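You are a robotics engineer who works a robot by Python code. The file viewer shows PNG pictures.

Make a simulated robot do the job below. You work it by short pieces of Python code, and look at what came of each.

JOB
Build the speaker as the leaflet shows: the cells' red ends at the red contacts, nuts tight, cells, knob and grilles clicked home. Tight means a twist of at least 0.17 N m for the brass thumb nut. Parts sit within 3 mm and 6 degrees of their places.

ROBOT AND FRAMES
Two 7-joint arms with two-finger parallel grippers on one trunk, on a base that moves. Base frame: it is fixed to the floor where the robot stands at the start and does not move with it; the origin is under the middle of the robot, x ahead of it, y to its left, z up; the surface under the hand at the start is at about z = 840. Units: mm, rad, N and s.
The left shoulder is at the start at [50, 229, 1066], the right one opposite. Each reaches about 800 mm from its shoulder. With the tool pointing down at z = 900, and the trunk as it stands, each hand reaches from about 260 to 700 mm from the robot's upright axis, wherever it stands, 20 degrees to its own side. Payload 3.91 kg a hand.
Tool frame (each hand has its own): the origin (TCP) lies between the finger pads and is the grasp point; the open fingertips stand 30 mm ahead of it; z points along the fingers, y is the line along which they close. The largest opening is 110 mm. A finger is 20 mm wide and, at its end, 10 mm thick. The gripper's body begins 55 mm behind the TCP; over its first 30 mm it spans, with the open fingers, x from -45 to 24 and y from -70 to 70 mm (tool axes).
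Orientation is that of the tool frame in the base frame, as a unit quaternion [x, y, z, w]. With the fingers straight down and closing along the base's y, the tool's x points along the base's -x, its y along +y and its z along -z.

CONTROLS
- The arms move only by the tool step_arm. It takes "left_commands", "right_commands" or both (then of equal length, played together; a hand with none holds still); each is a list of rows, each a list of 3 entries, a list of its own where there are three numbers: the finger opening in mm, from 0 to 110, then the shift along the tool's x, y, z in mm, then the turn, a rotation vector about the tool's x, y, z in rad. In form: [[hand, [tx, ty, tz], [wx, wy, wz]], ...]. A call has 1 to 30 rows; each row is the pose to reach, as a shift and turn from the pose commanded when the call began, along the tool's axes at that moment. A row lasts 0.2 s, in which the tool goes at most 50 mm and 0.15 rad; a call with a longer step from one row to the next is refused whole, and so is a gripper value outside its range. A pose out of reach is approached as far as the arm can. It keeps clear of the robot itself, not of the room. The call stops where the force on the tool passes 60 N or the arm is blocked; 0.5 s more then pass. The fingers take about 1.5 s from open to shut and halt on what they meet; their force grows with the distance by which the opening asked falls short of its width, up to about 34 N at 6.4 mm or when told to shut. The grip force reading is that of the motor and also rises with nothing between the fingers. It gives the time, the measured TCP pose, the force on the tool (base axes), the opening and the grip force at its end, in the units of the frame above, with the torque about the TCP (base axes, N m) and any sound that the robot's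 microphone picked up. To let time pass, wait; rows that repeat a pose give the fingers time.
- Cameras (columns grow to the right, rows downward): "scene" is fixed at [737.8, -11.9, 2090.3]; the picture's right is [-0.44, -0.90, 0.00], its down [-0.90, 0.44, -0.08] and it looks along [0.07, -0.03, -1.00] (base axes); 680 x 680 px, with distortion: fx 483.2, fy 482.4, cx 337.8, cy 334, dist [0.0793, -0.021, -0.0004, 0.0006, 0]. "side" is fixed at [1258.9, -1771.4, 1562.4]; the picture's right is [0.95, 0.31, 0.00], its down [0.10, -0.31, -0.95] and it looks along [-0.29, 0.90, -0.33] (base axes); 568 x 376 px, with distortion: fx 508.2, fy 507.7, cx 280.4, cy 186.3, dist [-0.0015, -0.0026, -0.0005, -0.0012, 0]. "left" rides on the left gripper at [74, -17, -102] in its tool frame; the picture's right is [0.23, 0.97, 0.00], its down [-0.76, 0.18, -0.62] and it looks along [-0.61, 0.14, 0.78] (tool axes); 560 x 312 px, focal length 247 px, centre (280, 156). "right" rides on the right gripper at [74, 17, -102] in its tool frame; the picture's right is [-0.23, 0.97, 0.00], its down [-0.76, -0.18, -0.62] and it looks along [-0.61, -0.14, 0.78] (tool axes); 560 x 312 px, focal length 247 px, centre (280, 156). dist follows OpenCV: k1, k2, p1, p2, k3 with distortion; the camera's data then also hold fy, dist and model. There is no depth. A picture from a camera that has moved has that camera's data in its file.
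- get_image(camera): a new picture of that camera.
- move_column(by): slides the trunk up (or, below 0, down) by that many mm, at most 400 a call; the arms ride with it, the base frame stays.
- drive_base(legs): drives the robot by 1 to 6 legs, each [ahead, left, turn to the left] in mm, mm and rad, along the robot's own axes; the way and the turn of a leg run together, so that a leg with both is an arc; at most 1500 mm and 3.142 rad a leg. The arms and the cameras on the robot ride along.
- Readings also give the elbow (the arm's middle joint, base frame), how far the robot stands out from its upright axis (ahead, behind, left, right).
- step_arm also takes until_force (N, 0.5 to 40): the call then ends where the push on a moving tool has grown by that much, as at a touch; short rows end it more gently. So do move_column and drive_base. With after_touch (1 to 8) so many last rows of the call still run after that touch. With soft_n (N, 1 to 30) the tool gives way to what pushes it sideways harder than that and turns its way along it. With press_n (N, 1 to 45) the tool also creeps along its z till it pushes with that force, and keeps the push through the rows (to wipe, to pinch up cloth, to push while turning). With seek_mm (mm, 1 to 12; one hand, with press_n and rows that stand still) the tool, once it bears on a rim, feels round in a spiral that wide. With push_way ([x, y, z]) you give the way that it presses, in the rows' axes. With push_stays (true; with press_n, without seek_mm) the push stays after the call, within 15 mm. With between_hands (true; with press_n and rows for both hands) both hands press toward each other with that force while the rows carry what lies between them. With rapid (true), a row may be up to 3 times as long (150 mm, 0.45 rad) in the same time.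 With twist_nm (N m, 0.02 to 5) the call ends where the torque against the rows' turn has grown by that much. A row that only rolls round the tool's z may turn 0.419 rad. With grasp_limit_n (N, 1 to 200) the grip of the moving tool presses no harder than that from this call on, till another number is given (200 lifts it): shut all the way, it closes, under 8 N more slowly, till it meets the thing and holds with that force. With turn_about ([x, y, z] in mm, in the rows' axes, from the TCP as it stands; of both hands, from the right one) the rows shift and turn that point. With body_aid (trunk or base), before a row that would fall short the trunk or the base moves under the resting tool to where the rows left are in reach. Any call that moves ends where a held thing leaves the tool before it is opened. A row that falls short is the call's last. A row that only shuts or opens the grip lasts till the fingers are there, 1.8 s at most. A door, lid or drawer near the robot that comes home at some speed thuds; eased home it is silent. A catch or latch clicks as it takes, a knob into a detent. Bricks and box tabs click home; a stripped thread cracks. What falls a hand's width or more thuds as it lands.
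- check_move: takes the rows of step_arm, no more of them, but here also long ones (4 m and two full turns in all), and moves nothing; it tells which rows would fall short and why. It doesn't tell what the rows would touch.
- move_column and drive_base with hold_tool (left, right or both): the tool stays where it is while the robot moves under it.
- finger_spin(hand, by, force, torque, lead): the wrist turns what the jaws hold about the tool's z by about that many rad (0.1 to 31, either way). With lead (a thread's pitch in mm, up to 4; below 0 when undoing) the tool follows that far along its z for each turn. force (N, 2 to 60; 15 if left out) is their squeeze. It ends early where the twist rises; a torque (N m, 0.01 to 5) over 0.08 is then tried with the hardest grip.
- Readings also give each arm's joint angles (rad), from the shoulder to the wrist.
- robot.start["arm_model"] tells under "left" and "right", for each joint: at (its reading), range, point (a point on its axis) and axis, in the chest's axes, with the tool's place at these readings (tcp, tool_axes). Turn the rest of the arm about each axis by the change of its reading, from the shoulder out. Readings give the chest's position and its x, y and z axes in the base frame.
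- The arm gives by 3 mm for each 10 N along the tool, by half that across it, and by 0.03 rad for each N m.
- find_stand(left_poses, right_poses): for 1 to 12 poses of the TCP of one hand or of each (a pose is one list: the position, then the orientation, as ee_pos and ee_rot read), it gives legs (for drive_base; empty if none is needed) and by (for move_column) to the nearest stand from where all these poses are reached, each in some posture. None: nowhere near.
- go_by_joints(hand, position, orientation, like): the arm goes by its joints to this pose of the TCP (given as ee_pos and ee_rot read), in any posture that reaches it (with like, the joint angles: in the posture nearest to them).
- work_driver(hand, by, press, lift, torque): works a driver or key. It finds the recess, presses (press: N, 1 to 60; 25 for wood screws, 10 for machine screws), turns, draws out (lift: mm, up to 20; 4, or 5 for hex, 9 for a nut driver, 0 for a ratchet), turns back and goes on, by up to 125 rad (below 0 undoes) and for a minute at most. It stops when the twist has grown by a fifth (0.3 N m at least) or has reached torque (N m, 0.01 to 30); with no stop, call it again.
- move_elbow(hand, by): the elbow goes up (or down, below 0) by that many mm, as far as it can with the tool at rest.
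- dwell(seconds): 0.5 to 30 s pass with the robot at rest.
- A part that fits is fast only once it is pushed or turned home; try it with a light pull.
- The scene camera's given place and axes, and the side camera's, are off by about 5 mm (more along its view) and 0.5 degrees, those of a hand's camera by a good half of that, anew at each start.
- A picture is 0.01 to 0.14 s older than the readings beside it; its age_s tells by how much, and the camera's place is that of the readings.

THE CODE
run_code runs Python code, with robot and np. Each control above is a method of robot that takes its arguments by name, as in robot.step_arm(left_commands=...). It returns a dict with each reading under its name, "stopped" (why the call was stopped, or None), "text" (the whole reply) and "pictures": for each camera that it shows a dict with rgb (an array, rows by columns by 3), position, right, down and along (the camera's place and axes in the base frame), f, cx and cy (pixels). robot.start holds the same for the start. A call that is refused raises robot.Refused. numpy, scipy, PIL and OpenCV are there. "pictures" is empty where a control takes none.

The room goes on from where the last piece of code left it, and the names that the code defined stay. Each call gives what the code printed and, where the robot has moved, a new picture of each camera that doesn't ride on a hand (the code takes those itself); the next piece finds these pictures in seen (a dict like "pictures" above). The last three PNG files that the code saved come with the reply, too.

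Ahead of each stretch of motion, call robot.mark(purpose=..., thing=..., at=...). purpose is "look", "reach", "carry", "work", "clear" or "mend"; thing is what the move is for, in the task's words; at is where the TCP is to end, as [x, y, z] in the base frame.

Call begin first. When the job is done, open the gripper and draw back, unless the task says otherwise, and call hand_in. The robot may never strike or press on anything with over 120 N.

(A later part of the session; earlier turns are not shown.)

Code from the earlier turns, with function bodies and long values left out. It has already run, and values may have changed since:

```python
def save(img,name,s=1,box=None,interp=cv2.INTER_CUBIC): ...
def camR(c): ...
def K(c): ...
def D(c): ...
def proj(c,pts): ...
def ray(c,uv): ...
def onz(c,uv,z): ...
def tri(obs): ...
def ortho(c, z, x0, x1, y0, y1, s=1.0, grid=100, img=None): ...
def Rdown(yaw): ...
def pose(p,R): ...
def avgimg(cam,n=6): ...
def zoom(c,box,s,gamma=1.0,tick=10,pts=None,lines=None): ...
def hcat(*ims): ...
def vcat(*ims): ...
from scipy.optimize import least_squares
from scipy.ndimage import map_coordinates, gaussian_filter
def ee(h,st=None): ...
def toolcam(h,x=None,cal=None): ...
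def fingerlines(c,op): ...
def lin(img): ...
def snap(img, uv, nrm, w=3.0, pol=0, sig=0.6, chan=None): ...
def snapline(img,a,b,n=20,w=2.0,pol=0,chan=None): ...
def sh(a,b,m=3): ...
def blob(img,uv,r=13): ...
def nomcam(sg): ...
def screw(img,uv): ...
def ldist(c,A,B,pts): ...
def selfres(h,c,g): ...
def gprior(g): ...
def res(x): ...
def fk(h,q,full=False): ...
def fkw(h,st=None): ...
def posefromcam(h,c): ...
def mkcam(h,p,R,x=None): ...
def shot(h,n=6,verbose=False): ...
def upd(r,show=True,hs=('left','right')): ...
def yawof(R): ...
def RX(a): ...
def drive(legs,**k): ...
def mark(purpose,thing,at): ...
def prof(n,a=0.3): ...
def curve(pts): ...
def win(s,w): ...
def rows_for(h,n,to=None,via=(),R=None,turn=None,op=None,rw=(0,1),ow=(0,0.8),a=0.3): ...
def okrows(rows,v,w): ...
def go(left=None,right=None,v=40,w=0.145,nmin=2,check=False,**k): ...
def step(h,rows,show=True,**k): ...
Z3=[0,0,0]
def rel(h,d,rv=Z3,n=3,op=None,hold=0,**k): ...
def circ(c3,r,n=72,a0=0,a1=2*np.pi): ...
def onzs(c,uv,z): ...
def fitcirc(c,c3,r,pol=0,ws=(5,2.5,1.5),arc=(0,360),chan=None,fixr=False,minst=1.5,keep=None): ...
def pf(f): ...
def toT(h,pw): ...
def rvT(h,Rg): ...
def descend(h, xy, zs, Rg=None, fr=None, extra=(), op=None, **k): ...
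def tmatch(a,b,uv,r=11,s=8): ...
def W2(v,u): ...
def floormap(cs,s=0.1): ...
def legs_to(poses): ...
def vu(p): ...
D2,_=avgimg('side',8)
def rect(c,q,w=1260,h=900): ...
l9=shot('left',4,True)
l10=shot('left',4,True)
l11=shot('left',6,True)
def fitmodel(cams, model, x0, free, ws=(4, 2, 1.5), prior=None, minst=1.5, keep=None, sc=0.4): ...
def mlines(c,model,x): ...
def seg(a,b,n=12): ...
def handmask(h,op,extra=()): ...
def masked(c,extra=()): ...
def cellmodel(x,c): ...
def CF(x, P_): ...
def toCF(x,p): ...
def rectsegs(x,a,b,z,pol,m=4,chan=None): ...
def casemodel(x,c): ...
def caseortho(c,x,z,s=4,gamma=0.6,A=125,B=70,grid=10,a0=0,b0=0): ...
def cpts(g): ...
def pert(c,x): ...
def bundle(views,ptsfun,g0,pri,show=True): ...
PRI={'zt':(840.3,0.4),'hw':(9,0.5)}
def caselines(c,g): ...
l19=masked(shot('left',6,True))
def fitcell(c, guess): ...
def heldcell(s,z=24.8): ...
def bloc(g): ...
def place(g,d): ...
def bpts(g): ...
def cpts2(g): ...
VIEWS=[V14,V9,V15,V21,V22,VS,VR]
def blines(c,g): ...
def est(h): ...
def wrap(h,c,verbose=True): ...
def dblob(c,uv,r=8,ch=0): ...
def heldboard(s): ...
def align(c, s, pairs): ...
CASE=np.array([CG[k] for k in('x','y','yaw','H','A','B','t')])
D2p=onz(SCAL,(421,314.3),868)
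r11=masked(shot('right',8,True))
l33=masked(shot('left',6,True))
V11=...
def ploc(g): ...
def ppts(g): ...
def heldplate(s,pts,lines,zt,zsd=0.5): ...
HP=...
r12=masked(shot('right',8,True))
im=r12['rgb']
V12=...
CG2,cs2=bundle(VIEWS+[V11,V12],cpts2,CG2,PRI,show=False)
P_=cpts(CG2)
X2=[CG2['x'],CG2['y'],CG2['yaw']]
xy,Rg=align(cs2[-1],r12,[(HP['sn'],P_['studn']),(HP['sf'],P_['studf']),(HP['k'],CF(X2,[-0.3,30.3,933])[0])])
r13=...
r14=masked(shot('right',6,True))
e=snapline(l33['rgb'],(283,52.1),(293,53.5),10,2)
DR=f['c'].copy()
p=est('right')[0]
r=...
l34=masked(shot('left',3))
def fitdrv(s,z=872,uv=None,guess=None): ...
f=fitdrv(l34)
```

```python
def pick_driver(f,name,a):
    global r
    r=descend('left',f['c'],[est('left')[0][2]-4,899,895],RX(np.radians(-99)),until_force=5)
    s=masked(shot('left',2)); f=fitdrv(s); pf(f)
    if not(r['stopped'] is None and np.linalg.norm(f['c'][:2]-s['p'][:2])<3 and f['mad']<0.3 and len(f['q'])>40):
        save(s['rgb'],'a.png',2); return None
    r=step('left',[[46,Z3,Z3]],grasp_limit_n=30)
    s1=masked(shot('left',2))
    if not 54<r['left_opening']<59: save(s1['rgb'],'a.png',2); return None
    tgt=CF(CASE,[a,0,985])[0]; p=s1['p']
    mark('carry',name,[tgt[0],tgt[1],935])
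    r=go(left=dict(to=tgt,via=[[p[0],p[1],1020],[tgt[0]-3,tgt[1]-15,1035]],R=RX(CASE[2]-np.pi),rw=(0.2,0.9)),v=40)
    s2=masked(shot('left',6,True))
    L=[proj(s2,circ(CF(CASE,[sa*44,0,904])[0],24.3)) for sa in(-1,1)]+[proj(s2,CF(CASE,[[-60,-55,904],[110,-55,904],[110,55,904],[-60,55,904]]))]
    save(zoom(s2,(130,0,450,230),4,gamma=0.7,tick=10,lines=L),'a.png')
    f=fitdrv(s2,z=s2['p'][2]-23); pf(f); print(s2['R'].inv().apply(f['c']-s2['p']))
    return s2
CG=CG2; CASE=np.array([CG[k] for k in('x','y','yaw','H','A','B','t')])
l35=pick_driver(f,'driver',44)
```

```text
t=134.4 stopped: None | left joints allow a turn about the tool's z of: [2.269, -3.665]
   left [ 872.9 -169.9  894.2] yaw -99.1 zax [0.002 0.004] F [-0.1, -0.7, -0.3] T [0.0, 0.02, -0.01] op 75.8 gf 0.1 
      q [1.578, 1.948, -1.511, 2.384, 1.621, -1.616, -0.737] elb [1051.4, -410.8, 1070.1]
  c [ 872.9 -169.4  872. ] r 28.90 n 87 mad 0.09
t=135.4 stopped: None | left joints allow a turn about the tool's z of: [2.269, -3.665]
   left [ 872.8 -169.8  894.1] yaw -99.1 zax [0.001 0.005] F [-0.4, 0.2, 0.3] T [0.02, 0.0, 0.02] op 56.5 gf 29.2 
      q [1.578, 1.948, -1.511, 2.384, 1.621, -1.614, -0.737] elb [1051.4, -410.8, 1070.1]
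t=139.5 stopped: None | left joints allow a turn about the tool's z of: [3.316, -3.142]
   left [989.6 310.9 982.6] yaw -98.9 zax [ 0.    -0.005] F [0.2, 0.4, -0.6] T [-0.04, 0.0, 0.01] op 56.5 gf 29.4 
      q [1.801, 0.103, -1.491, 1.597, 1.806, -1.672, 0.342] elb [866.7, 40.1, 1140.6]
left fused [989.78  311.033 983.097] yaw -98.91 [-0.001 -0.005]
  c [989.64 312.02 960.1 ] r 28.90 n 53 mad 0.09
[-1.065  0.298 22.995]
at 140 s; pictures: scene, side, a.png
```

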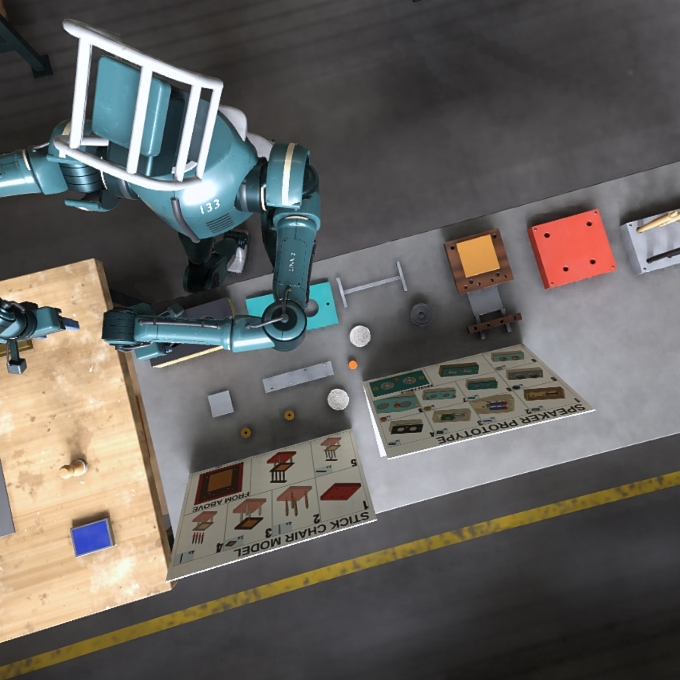

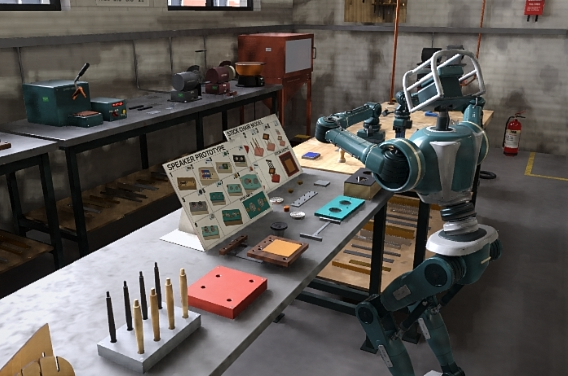

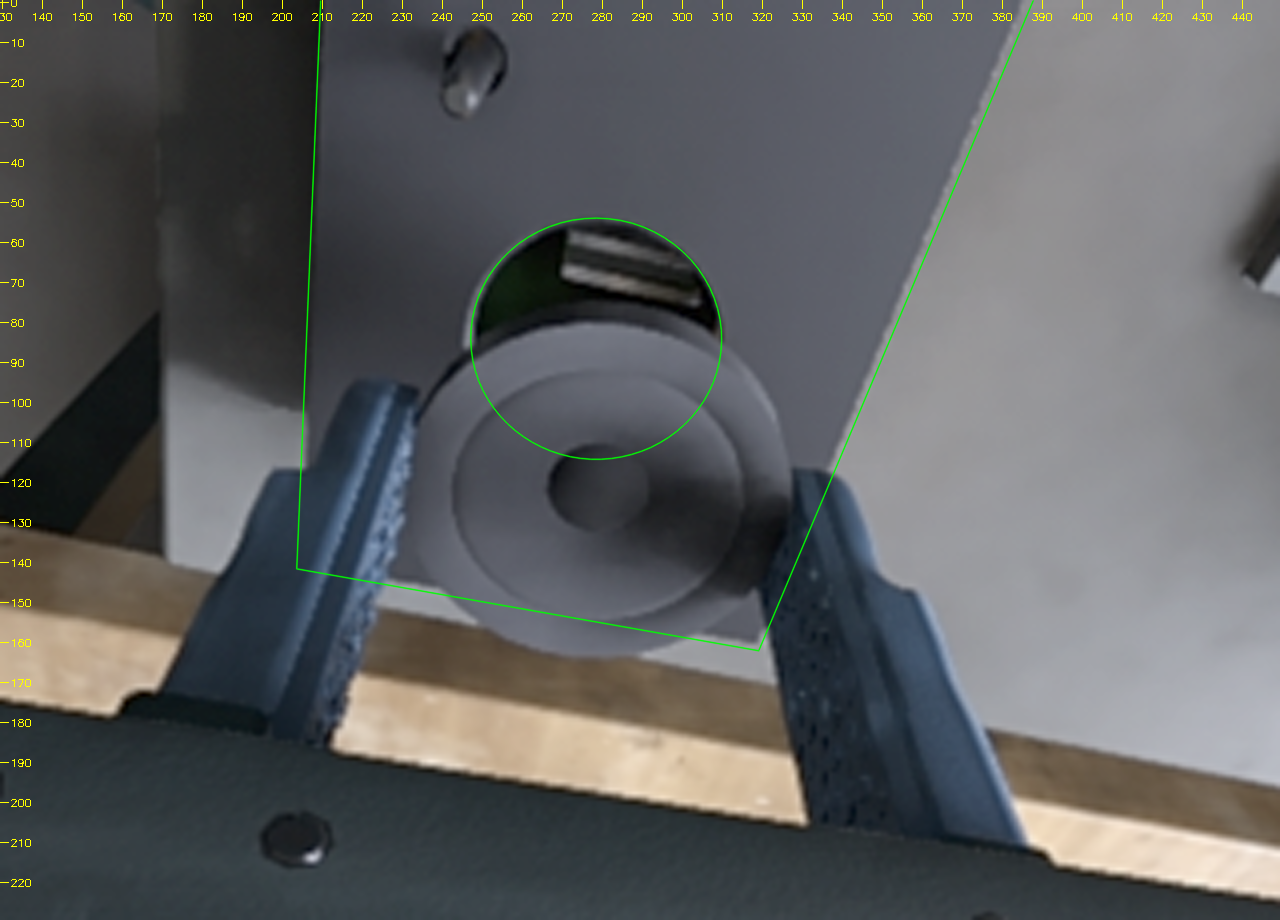

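```python
def edgeb(s,a,b,z):
    E=snapline(s['rgb'],a,b,30,2.5); return np.array([toCF(CASE,w) for w in onzs(s,E,z)])
eF=edgeb(l35,(209.5,5),(206.5,95),904); eB=edgeb(l35,(384,4),(340,110),904); print(eF,eB)
fh=fitcirc(l35,CF(CASE,[44,0.5,904])[0],24,pol=1,ws=(2.5,1.5),arc=(185,310)); pf(fh); print(toCF(CASE,fh['c']))
b0=(eF[:,1].mean()+eB[:,1].mean())/2; hole=CF(CASE,[(43.7+toCF(CASE,fh['c'])[0])/2,b0,904])[0]
xy,Rg=align(l35,l35,[(np.array([-0.7,0.1,30]),hole)])
r=descend('left',xy,[978,969,960,952,946,941,938,936,934.5,933,931.5,930],Rg,until_force=3.5)
l36=masked(shot('left',4,True))
save(zoom(l36,(130,0,450,230),4,gamma=0.7,tick=10),'a.png')
```

```text
[[  0.443  54.573 904.   ]
 [ 63.334  53.872 904.   ]] [[-24.536 -53.383 904.   ]
 [ 52.55  -53.696 904.   ]]
  c [989.76 310.28 904.  ] r 24.35 n 88 mad 0.11
[ 44.566  -0.431 904.   ]
align: shift [ 0.668 -2.001] dyaw 0.00 resid [[0.0, 0.0]]
t=142.8 stopped: stopped in row 12 (left hand): the force on the tool changed by as much as was asked; the commanded pose now lies on the row's line, as far along as the tool got | left joints allow a turn about the tool's z of: [3.316, -3.142] ; stopped in row 12 (left hand): the force on the tool changed by as much as was asked; the commanded pose now lies on the row's line, as far along as the tool got
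   left [991.3 309.  934.7] yaw -98.9 zax [ 0.    -0.002] F [-0.3, 0.2, -0.2] T [0.0, 0.0, 0.01] op 56.5 gf 28.9 
      q [1.73, 0.115, -1.56, 1.649, 1.731, -1.588, 0.365] elb [857.9, 40.1, 1116.4]
left fused [991.208 309.028 934.991] yaw -98.87 [ 0.001 -0.002]
at 143 s; pictures: scene, side, a.png
```

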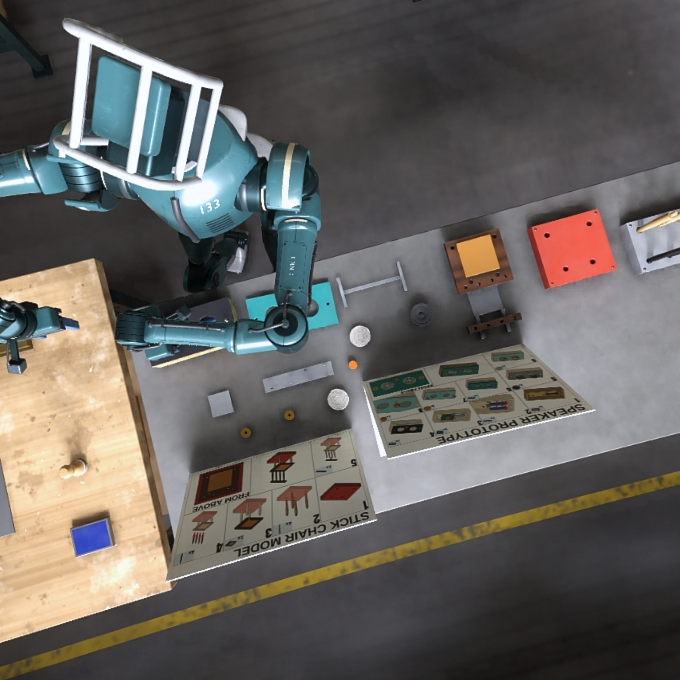

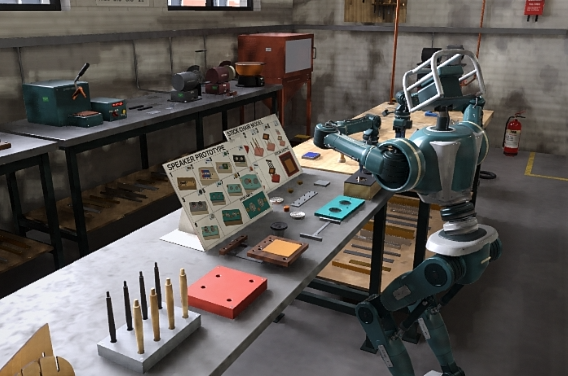

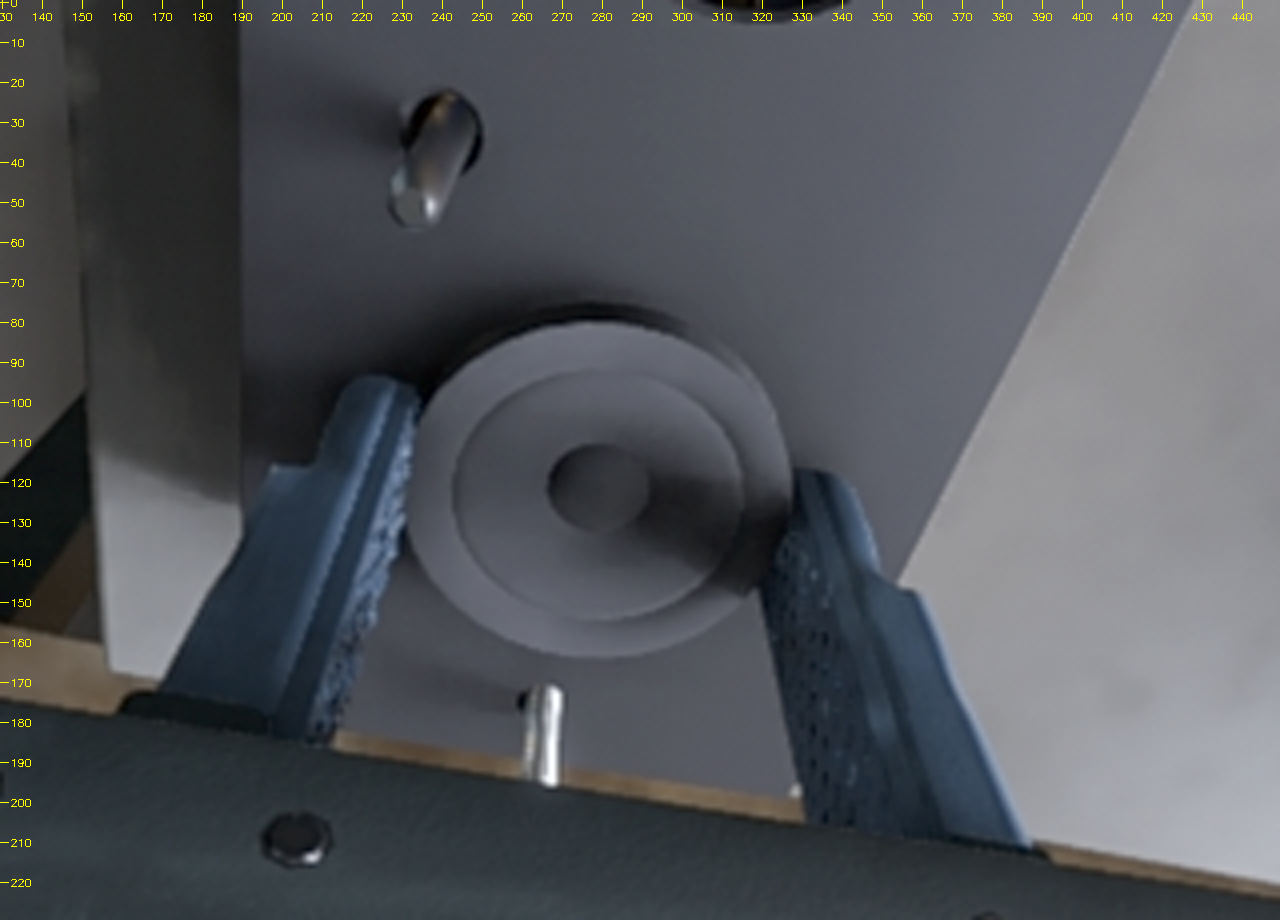

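```python
eF=edgeb(l36,(189.5,5),(189.7,120),904.3); eB=edgeb(l36,(425,4),(358,138),904.3); print(eF,eB,toCF(CASE,l36['p']+l36['R'].apply([-0.7,0.1,30])),toCF(CASE,onz(l36,(240,33),904.3)))
mark('clear','driver',[991,309,985])
r=step('left',[[68,Z3,Z3]],show=False)
p=est('left')[0]; q=D2p+[-1,0,0]
mark('reach','second driver',[q[0],q[1],895])
r=go(left=dict(to=[q[0],q[1],918],via=[[p[0],p[1],975],[p[0]-8,p[1]-5,1005],[q[0]+5,q[1]+15,1000],[q[0],q[1],950]],R=RX(np.radians(-99)),op=76,ow=(0.3,1)),v=46)
l37=masked(shot('left',3))
f=fitdrv(l37); pf(f)
save(zoom(l37,(0,0,560,312),2.5,lines=[f['L']],tick=20,gamma=0.7),'b.png')
if r['stopped'] is None and f['mad']<0.2 and len(f['q'])>60:
    l38=pick_driver(f,'second driver',-44)
```

```text
[[ -7.386  55.6   904.3  ]
 [ 56.247  55.503 904.3  ]] [[-32.126 -52.482 904.3  ]
 [ 45.541 -52.664 904.3  ]] [ 44.18    1.123 904.989] [ -0.568  30.94  904.3  ]
t=148.1 stopped: None | left joints allow a turn about the tool's z of: [1.745, -4.189]
   left [ 772.3 -267.5  916. ] yaw -99.3 zax [0.003 0.005] F [-0.5, -0.1, -1.0] T [0.01, 0.03, -0.03] op 76.3 gf 0.0 
      q [1.682, 1.887, -1.525, 1.88, 1.59, -1.726, -1.185] elb [1037.5, -405.1, 1059.3]
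  c [ 776.27 -268.45  872.  ] r 28.90 n 88 mad 0.10
t=149.5 stopped: None | left joints allow a turn about the tool's z of: [1.745, -4.189]
   left [ 776.4 -268.2  895.3] yaw -98.9 zax [-0.002 -0.003] F [0.2, -0.7, 0.5] T [0.01, 0.01, -0.01] op 76.3 gf 0.1 
      q [1.655, 1.909, -1.569, 1.906, 1.567, -1.655, -1.173] elb [1041.7, -408.6, 1059.8]
  c [ 776.35 -269.46  872.  ] r 28.90 n 84 mad 0.13
t=150.6 stopped: None | left joints allow a turn about the tool's z of: [1.745, -4.189]
   left [ 776.8 -268.   894.9] yaw -98.9 zax [-0.001 -0.003] F [-0.4, -0.5, 0.0] T [0.01, 0.01, -0.01] op 56.5 gf 30.1 
      q [1.655, 1.909, -1.571, 1.908, 1.567, -1.655, -1.173] elb [1041.7, -408.6, 1059.8]
t=155.0 stopped: None | left joints allow a turn about the tool's z of: [3.316, -3.316]
   left [975.9 222.4 985.3] yaw -98.8 zax [-0. -0.] F [-0.5, -0.5, -0.7] T [0.01, 0.0, -0.01] op 56.5 gf 30.4 
      q [1.803, 0.38, -1.456, 1.934, 1.845, -1.679, 0.412] elb [832.5, -39.8, 1136.2]
left fused [976.18  222.154 985.642] yaw -98.73 [-0.  0.]
  c [976.03 221.7  962.64] r 28.90 n 56 mad 0.08
[ 0.473  0.073 23.   ]
at 155 s; pictures: scene, side, b.png, a.png
```

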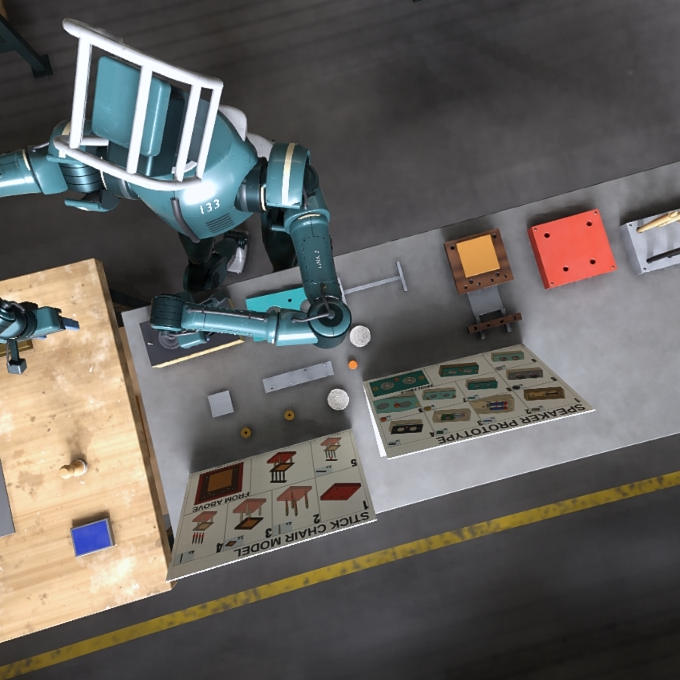

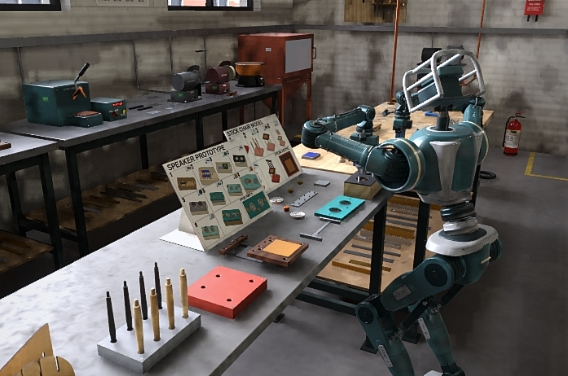

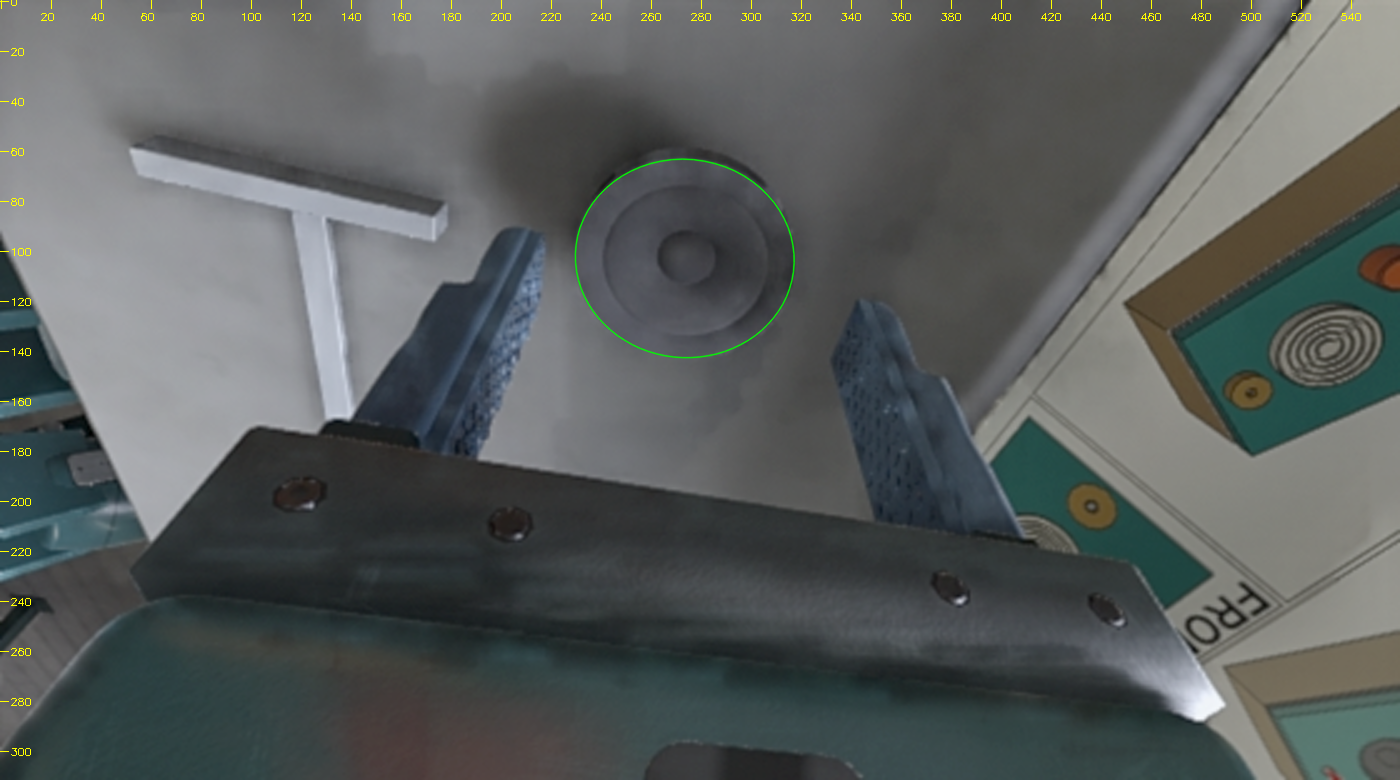

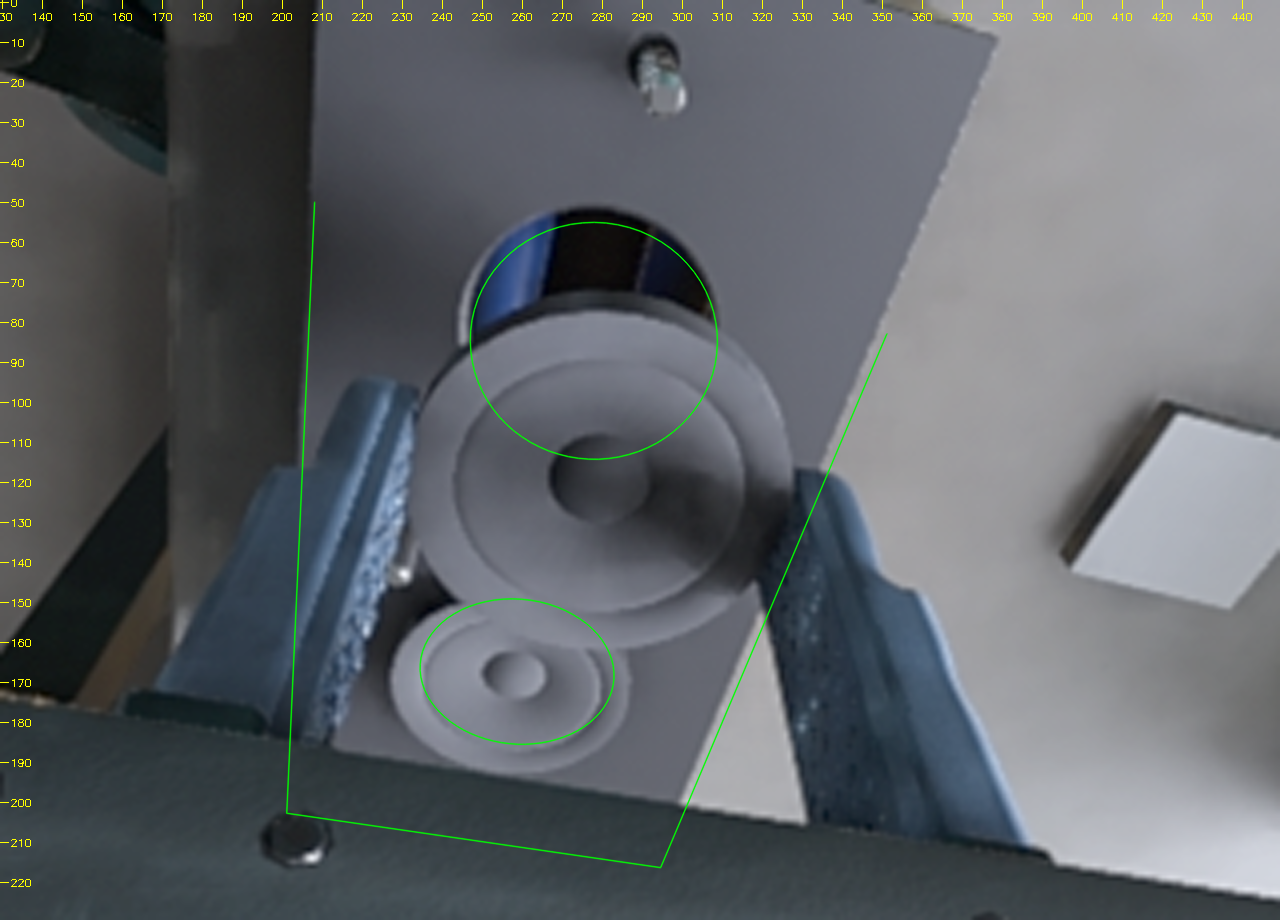

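```python
eF=edgeb(l38,(208.3,5),(205,95),904.3); eB=edgeb(l38,(376.5,14),(336,112),904.3); eN=edgeb(l38,(347,1.5),(375,8.5),904.3); print(eF,eB,eN)
fh=fitcirc(l38,CF(CASE,[-46,1,904.3])[0],24,pol=1,ws=(2.5,1.5),arc=(240,330),fixr=True); pf(fh); print(toCF(CASE,fh['c']),'stud hole',toCF(CASE,onz(l38,(293,15.5),904.3)),'stud top',toCF(CASE,onz(l38,(296,23.5),929)))
fd=fitcirc(l38,CF(CASE,[43,1,912.3])[0],29,ws=(2.5,1.5),arc=(-40,150),fixr=True); pf(fd); print('first driver',toCF(CASE,fd['c']))
b0=(eF[:,1].mean()+eB[:,1].mean())/2; a0=(toCF(CASE,fh['c'])[0]+toCF(CASE,onz(l38,(293,15.5),904.3))[0]+49.5)/2
hole=CF(CASE,[a0,b0,904])[0]; print(a0,b0)
xy,Rg=align(l38,l38,[(np.array([0.5,0.05,30]),hole)])
if np.linalg.norm(xy-l38['p'][:2])<3:
    r=descend('left',xy,[980,971,961,952,946,941,938,936,934.5,933,931.5,930,928.5],Rg,until_force=3.5)
    l39=masked(shot('left',4,True))
    save(zoom(l39,(130,0,450,230),4,gamma=0.7,tick=10),'a.png')
```

```text
[[-88.373  55.843 904.3  ]
 [-24.495  55.696 904.3  ]] [[-107.787  -52.76   904.3  ]
 [ -33.453  -52.754  904.3  ]] [[-110.454  -30.569  904.3  ]
 [-111.498  -49.701  904.3  ]]
  c [977.51 219.66 904.3 ] r 24.00 n 90 mad 0.09
[-46.868   1.064 904.3  ] stud hole [-94.727   1.158 904.3  ] stud top [-94.674   0.398 929.   ]
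  c [991.03 307.61 912.3 ] r 29.00 n 87 mad 0.13
first driver [ 42.118   1.223 912.3  ]
-46.04754184224271 1.5063057009858554
align: shift [ 2.012 -1.26 ] dyaw 0.00 resid [[0.0, 0.0]]
t=158.3 stopped: stopped in row 11 (left hand): the force on the tool changed by as much as was asked; the commanded pose now lies on the row's line, as far along as the tool got | left joints allow a turn about the tool's z of: [3.316, -2.618] ; stopped in row 11 (left hand): the force on the tool changed by as much as was asked; the commanded pose now lies on the row's line, as far along as the tool got
   left [978.1 221.4 935.7] yaw -98.8 zax [-0.     0.001] F [-0.5, 0.1, -0.5] T [-0.04, -0.05, -0.02] op 56.5 gf 29.8 
      q [1.721, 0.387, -1.534, 1.986, 1.735, -1.599, 0.435] elb [829.1, -41.1, 1112.2]
left fused [978.04  221.095 936.011] yaw -98.73 [0.    0.001]
at 158 s; pictures: scene, side, a.png
```

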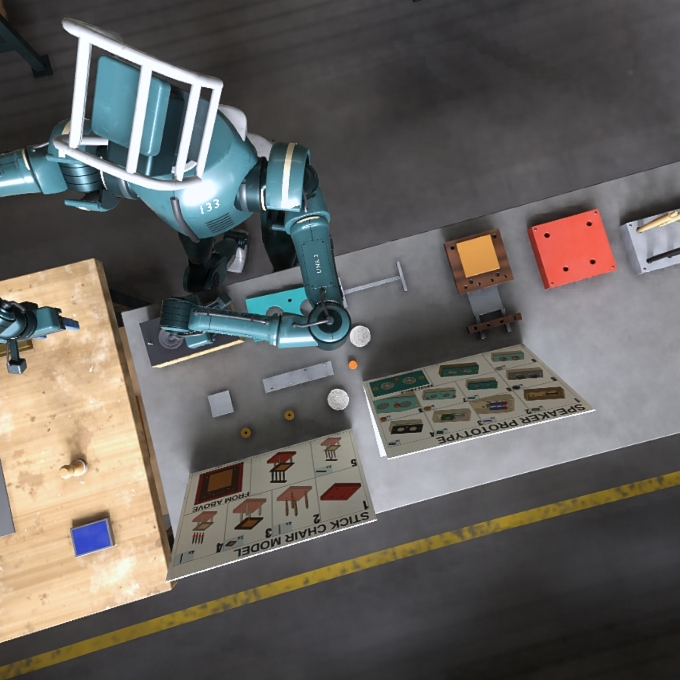

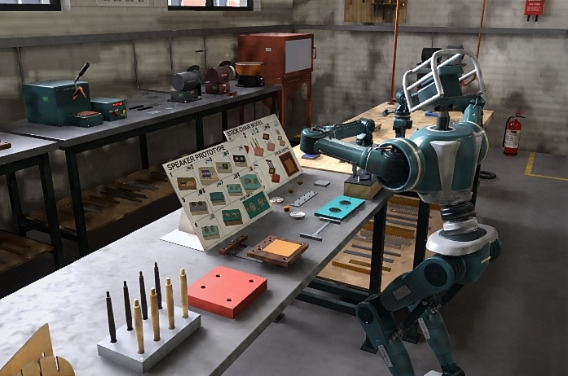

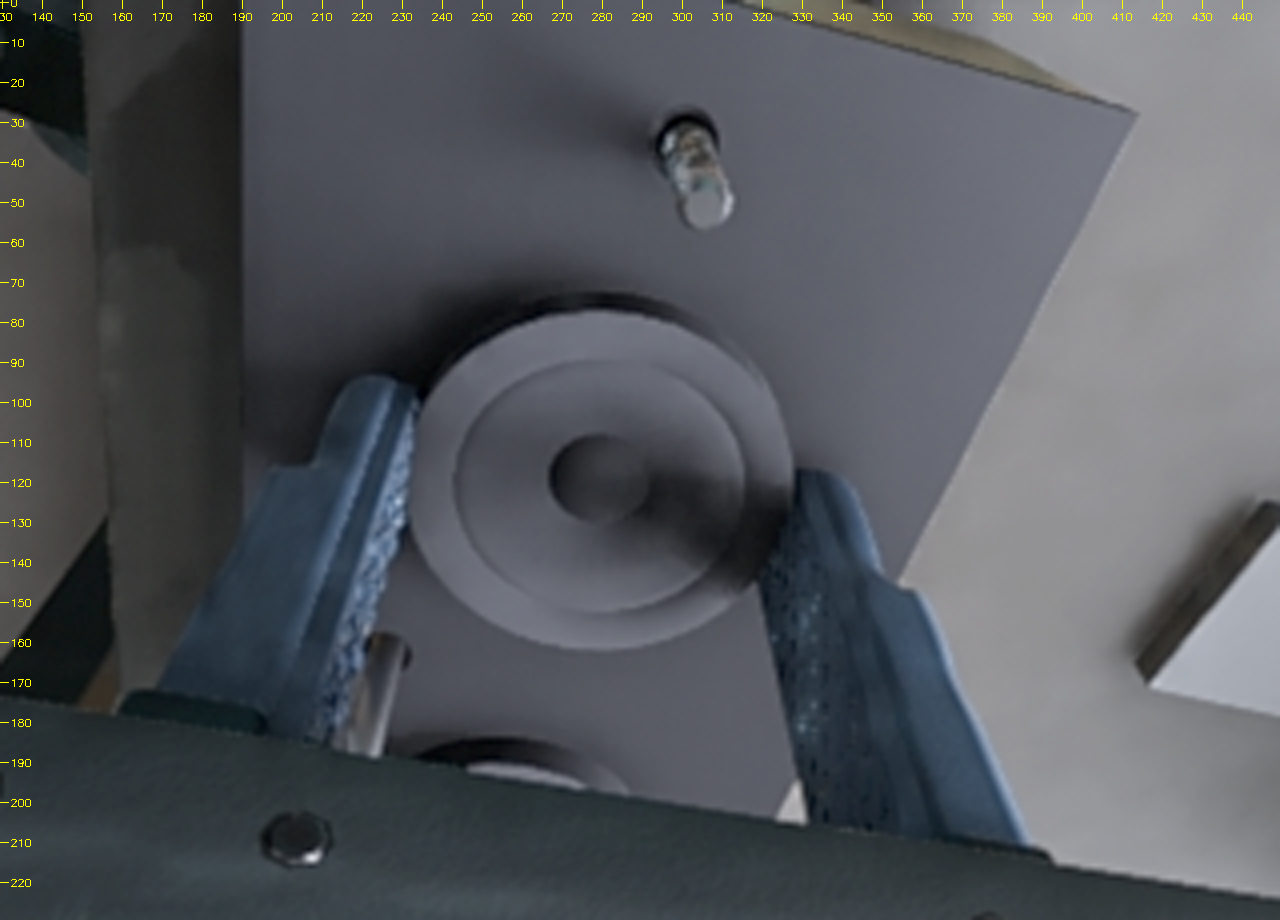

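```python
LG=dict(x=930,y=25,z=852,yaw=np.radians(76.5),A=110,B=55,ast=93.5,ab=44,bk=30)
LV=[dict(c=l10,sd=(1,0.002),pts={'nF':(15,127),'sn':(114.5,165.5)}),dict(c=l19,sd=(1,0.002),pts={'fB':(115.5,108.3),'sf':(25.8,68.3)}),dict(c=l11,sd=(1,0.002),pts={'sf':(65.5,164.5)}),
    dict(c=l33,pts={'sn':(240.8,173.6),'nB':(295,174)}),dict(c=r14,pts={'fB':(61,39),'fF':(115.5,167),'k':(14.3,156)}),dict(c=r11,pts={'fB':(108,26.5),'k':(61,126.3)}),
    dict(c=l9,sd=(1,0.002),pts={'fB':(242,56),'nB':(409.5,39.5),'sf':(246,8)})]
LG,_=bundle(LV,ppts,LG,dict(ab=(44,0.1),A=(110,1),B=(55,1),ast=(93.5,0.5),bk=(30,0.5)))
mark('clear','second driver',[978,221,985])
r=step('left',[[68,Z3,Z3]],show=False)
p=est('left')[0]; q=[LG['x'],LG['y']]
mark('reach','lid',[q[0],q[1],877.5])
r=go(left=dict(to=[q[0],q[1],905],via=[[p[0],p[1],975],[p[0]-3,p[1]-5,1005],[q[0],q[1]+10,990],[q[0],q[1],940]],R=RX(LG['yaw']-np.pi/2),op=62,ow=(0.3,1),rw=(0.12,0.95)),v=40,a=0.22)
l40=masked(shot('left',6,True))
def plines(c,g):
    P_=ppts(g); return [proj(c,[P_[k] for k in ['nB','nF','fF','fB','nB']])]+[proj(c,circ(P_[k],rr)) for k,rr in (('sn',4.5),('sf',4.5),('k',5),('bign',24.3),('bigf',24.3))]
print({k:np.round(proj(l40,v)[0],1).tolist() for k,v in ppts(LG).items()})
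save(zoom(l40,(60,0,520,220),3,lines=plines(l40,LG)[:1],tick=20),'a.png')
```

```text
view 0 [ 0.086  0.211  0.265 -0.    -0.     0.   ] {}
 view 1 [-0.449 -0.609 -0.276 -0.     0.    -0.001] {}
 view 2 [ 0.594 -0.151  0.473  0.    -0.    -0.   ] {}
 view 3 [-0.019  0.165  0.228  0.     0.    -0.   ] {}
 view 4 [-0.14  -0.159 -0.248  0.001  0.002  0.002] {'fB': [-1.0, 0.5], 'fF': [24.2, -3.7]}
 view 5 [-0.381  0.113 -0.225  0.001  0.    -0.001] {}
 view 6 [ 1.402  0.231  0.055  0.    -0.001 -0.001] {}
x 929.06(0.49), y 21.52(0.48), z 850.89(0.55), yaw 76.43(0.14), A 109.93(0.31), B 54.73(0.27), ast 94.15(0.37), ab 44.00(0.10), bk 30.24(0.44) cost 75.6
t=162.6 stopped: None | left joints allow a turn about the tool's z of: [4.538, -1.396]
   left [930.1  20.3 903.6] yaw -13.5 zax [-0.002  0.001] F [0.1, 0.2, -0.1] T [0.0, 0.03, -0.01] op 61.7 gf 0.1 
      q [1.759, 1.176, -1.658, 2.477, 1.681, -1.566, 1.618] elb [864.4, -275.3, 1093.0]
left fused [929.46   20.208 903.737] yaw -13.42 [-0.003  0.002]
{'sn': [399.5, 129.7], 'bign': [336.5, 116.2], 'nB': [383.5, 183.5], 'nF': [468.3, 62.3], 'sf': [134.5, 73.1], 'bigf': [213.3, 89.9], 'fB': [122.2, 136.9], 'fF': [86.8, -39.5], 'k': [287.8, 60.4], 'cen': [277.1, 103.5]}
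at 163 s; pictures: scene, side, a.png
```

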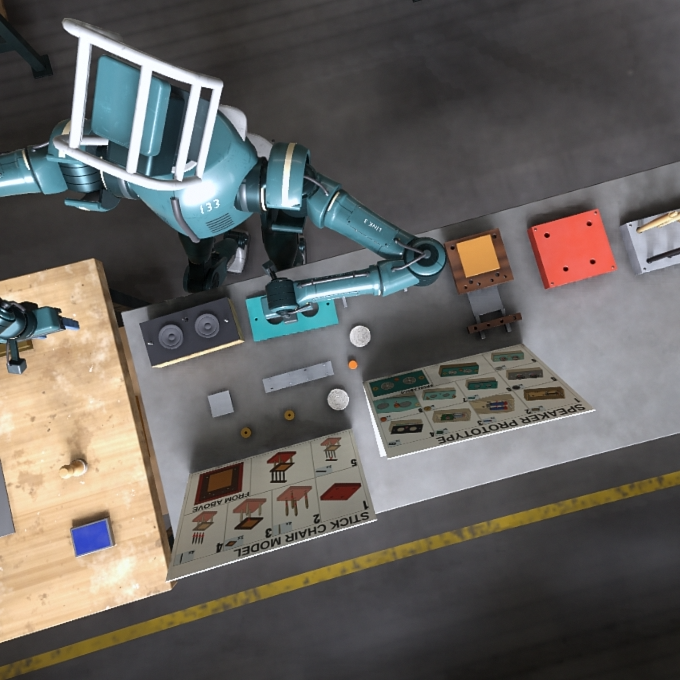

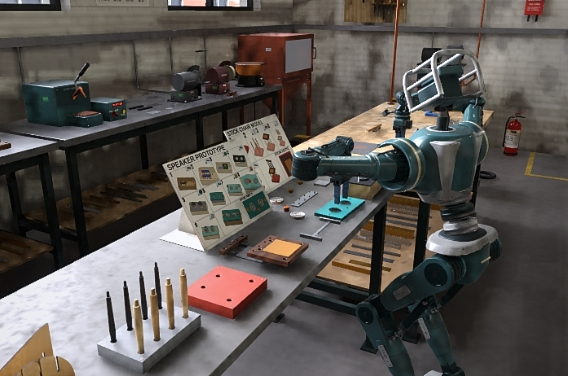

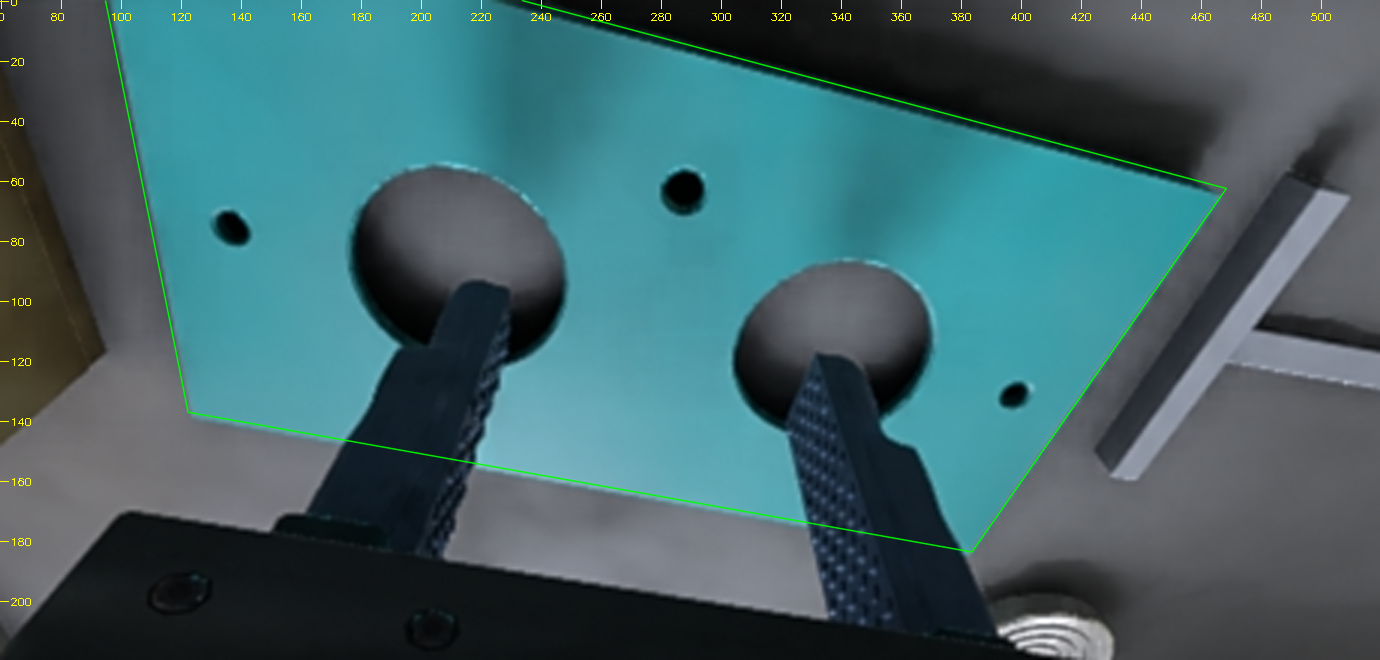

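```python
def height(c,top,bot,zb=840.3):
    B=onz(c,bot,zb); f=least_squares(lambda z:proj(c,[B[0],B[1],z[0]])[0]-top,[850]); return f.x[0]-zb,f.fun
print(height(r12,(92.3,30.7),(101,27.3)),height(l10,(15,127),(30.5,117.8)),height(l19,(115.5,108.3),(123.3,102)),height(l33,(295,174),(294.8,167.6)))
for z in (849,851,853):
    A=onz(l40,(136.3,75.5),z);B=onz(l40,(397.8,131),z);C=onz(l40,(287.3,63.4),z); print(z,np.linalg.norm(A-B),(A+B)/2,np.degrees(np.arctan2(*(A-B)[1::-1])),np.linalg.norm(C-(A+B)/2))
save(hcat(zoom(l40,(125,48,300,130),5,gamma=0.6),zoom(l40,(360,105,410,150),8,gamma=0.6)),'a.png')
save(hcat(zoom(r14,(0,88,75,170),8,gamma=0.7),zoom(l11,(8,82,92,175),8,gamma=0.7)),'b.png')
```

```text
(np.float64(12.005881406978915), array([-0.035, -0.092])) (np.float64(11.573581794267625), array([0.309, 0.485])) (np.float64(11.130943995930238), array([0.309, 0.348])) (np.float64(10.14856627518509), array([ 0.269, -0.02 ]))
849 188.98392502090516 [926.714  21.73  849.   ] 76.44280097418637 30.110641593619444
851 186.6031772206639 [927.741  21.692 851.   ] 76.44280097418635 29.731319152676615
853 184.2224294204226 [928.769  21.653 853.   ] 76.44280097418638 29.351996711733896
at 163 s; pictures: a.png, b.png
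```

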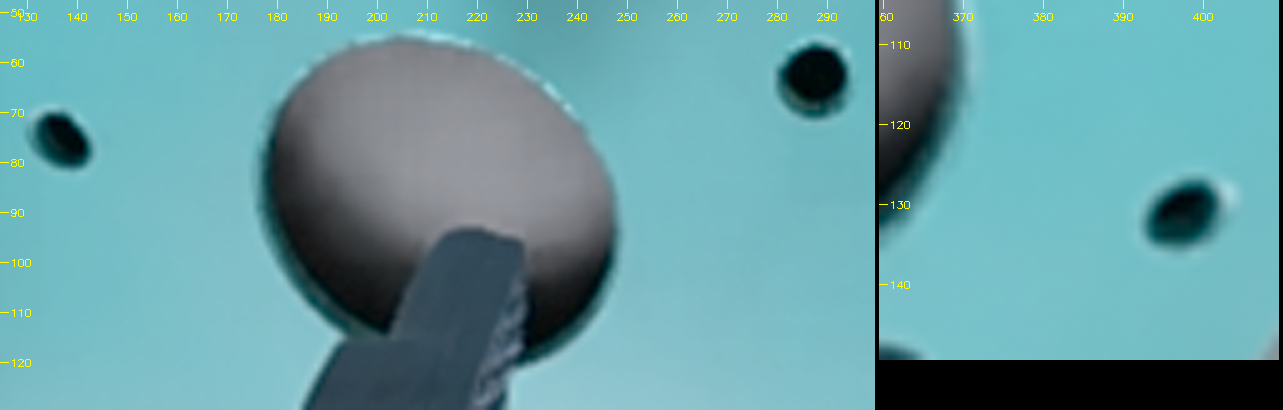

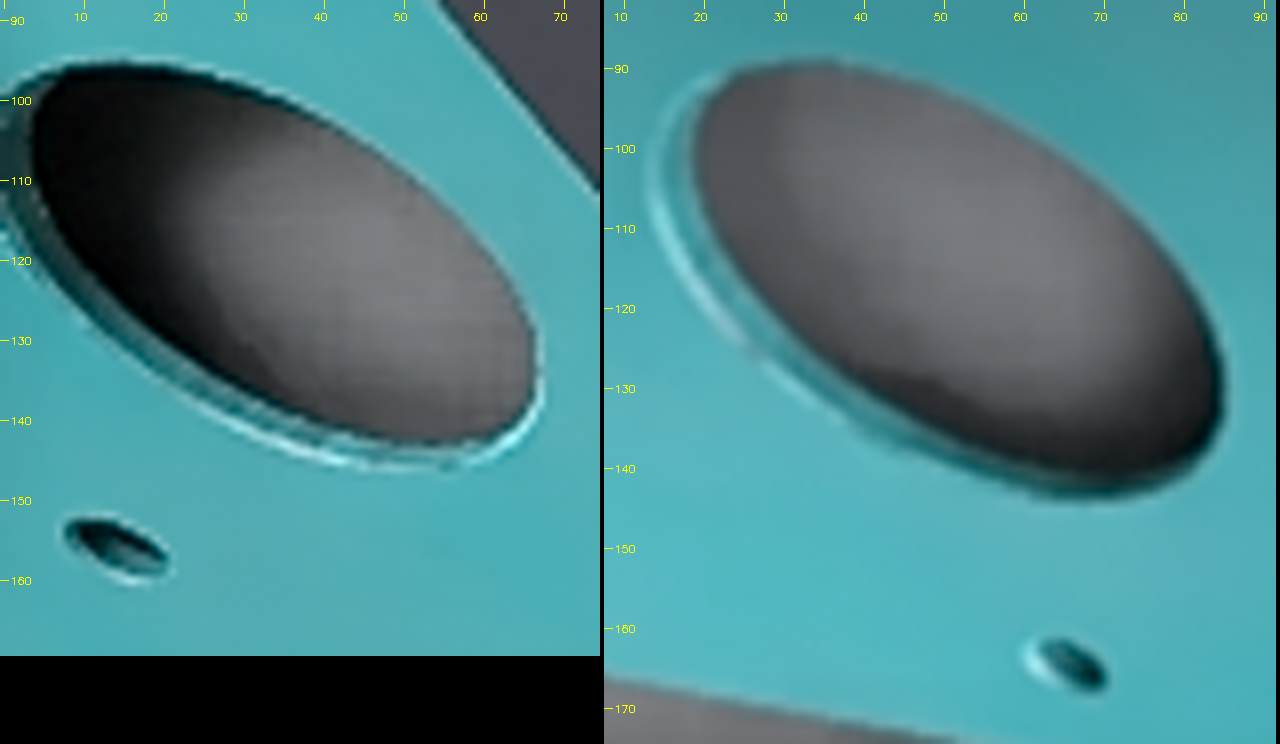

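```python
r=descend('left',[927.8,21.7],[899,891,883,878.5,876.6],RX(np.radians(76.44-90)),until_force=3)
l41=masked(shot('left',4,True))
def dark_near(s,uv,r=10):
    u,v=map(int,np.round(uv)); g=gaussian_filter(s['rgb'][...,1].astype(float),2)[v-r:v+r+1,u-r:u+r+1]; j,i=np.unravel_index(g.argmin(),g.shape)
    return dblob(s,(u-r+i,v-r+j),12,1)
P_=ppts(LG); hs={k:dark_near(l41,proj(l41,P_[k])[0]) for k in('sn','sf','k')}; print(hs)
A=onz(l41,hs['sf'],851);B=onz(l41,hs['sn'],851); print(np.linalg.norm(A-B),toT('left',(A+B)/2),np.degrees(np.arctan2(*(A-B)[1::-1])))
if r['stopped'] is None and np.linalg.norm(toT('left',(A+B)/2)[:2])<2.5 and abs(np.linalg.norm(A-B)-187)<3:
    r=step('left',[[30,Z3,Z3]],grasp_limit_n=30)
    l42=masked(shot('left',6,True))
    save(zoom(l42,(40,0,520,220),3,tick=20),'a.png')
else: save(zoom(l41,(40,0,520,220),3,tick=20),'a.png')
```

```text
t=164.2 stopped: None | left joints allow a turn about the tool's z of: [4.538, -1.396]
   left [929.1  23.  876.7] yaw -13.5 zax [-0.002  0.002] F [0.0, -0.1, 0.7] T [-0.01, -0.01, -0.02] op 61.7 gf 0.1 
      q [1.686, 1.166, -1.703, 2.473, 1.576, -1.517, 1.623] elb [862.5, -268.5, 1079.1]
left fused [928.457  22.516 876.901] yaw -13.48 [-0.002  0.002]
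{'sn': (np.float64(416.9520053166898), np.float64(151.62442209893666)), 'sf': (np.float64(118.7330147248773), np.float64(91.40793722552311)), 'k': (np.float64(293.09551989544), np.float64(77.95148671216963))}
186.1909159071186 [-0.243  1.269 25.9  ] 76.38530534345884
t=165.8 stopped: None | left joints allow a turn about the tool's z of: [4.538, -1.396]
   left [929.1  23.2 876.8] yaw -13.6 zax [0.003 0.001] F [-0.9, 0.1, 0.5] T [-0.01, -0.05, 0.0] op 41.4 gf 29.7 
      q [1.686, 1.164, -1.702, 2.47, 1.581, -1.518, 1.621] elb [860.9, -272.0, 1082.3]
left fused [928.601  22.954 877.033] yaw -13.50 [0.003 0.001]
at 166 s; pictures: scene, side, a.png
```

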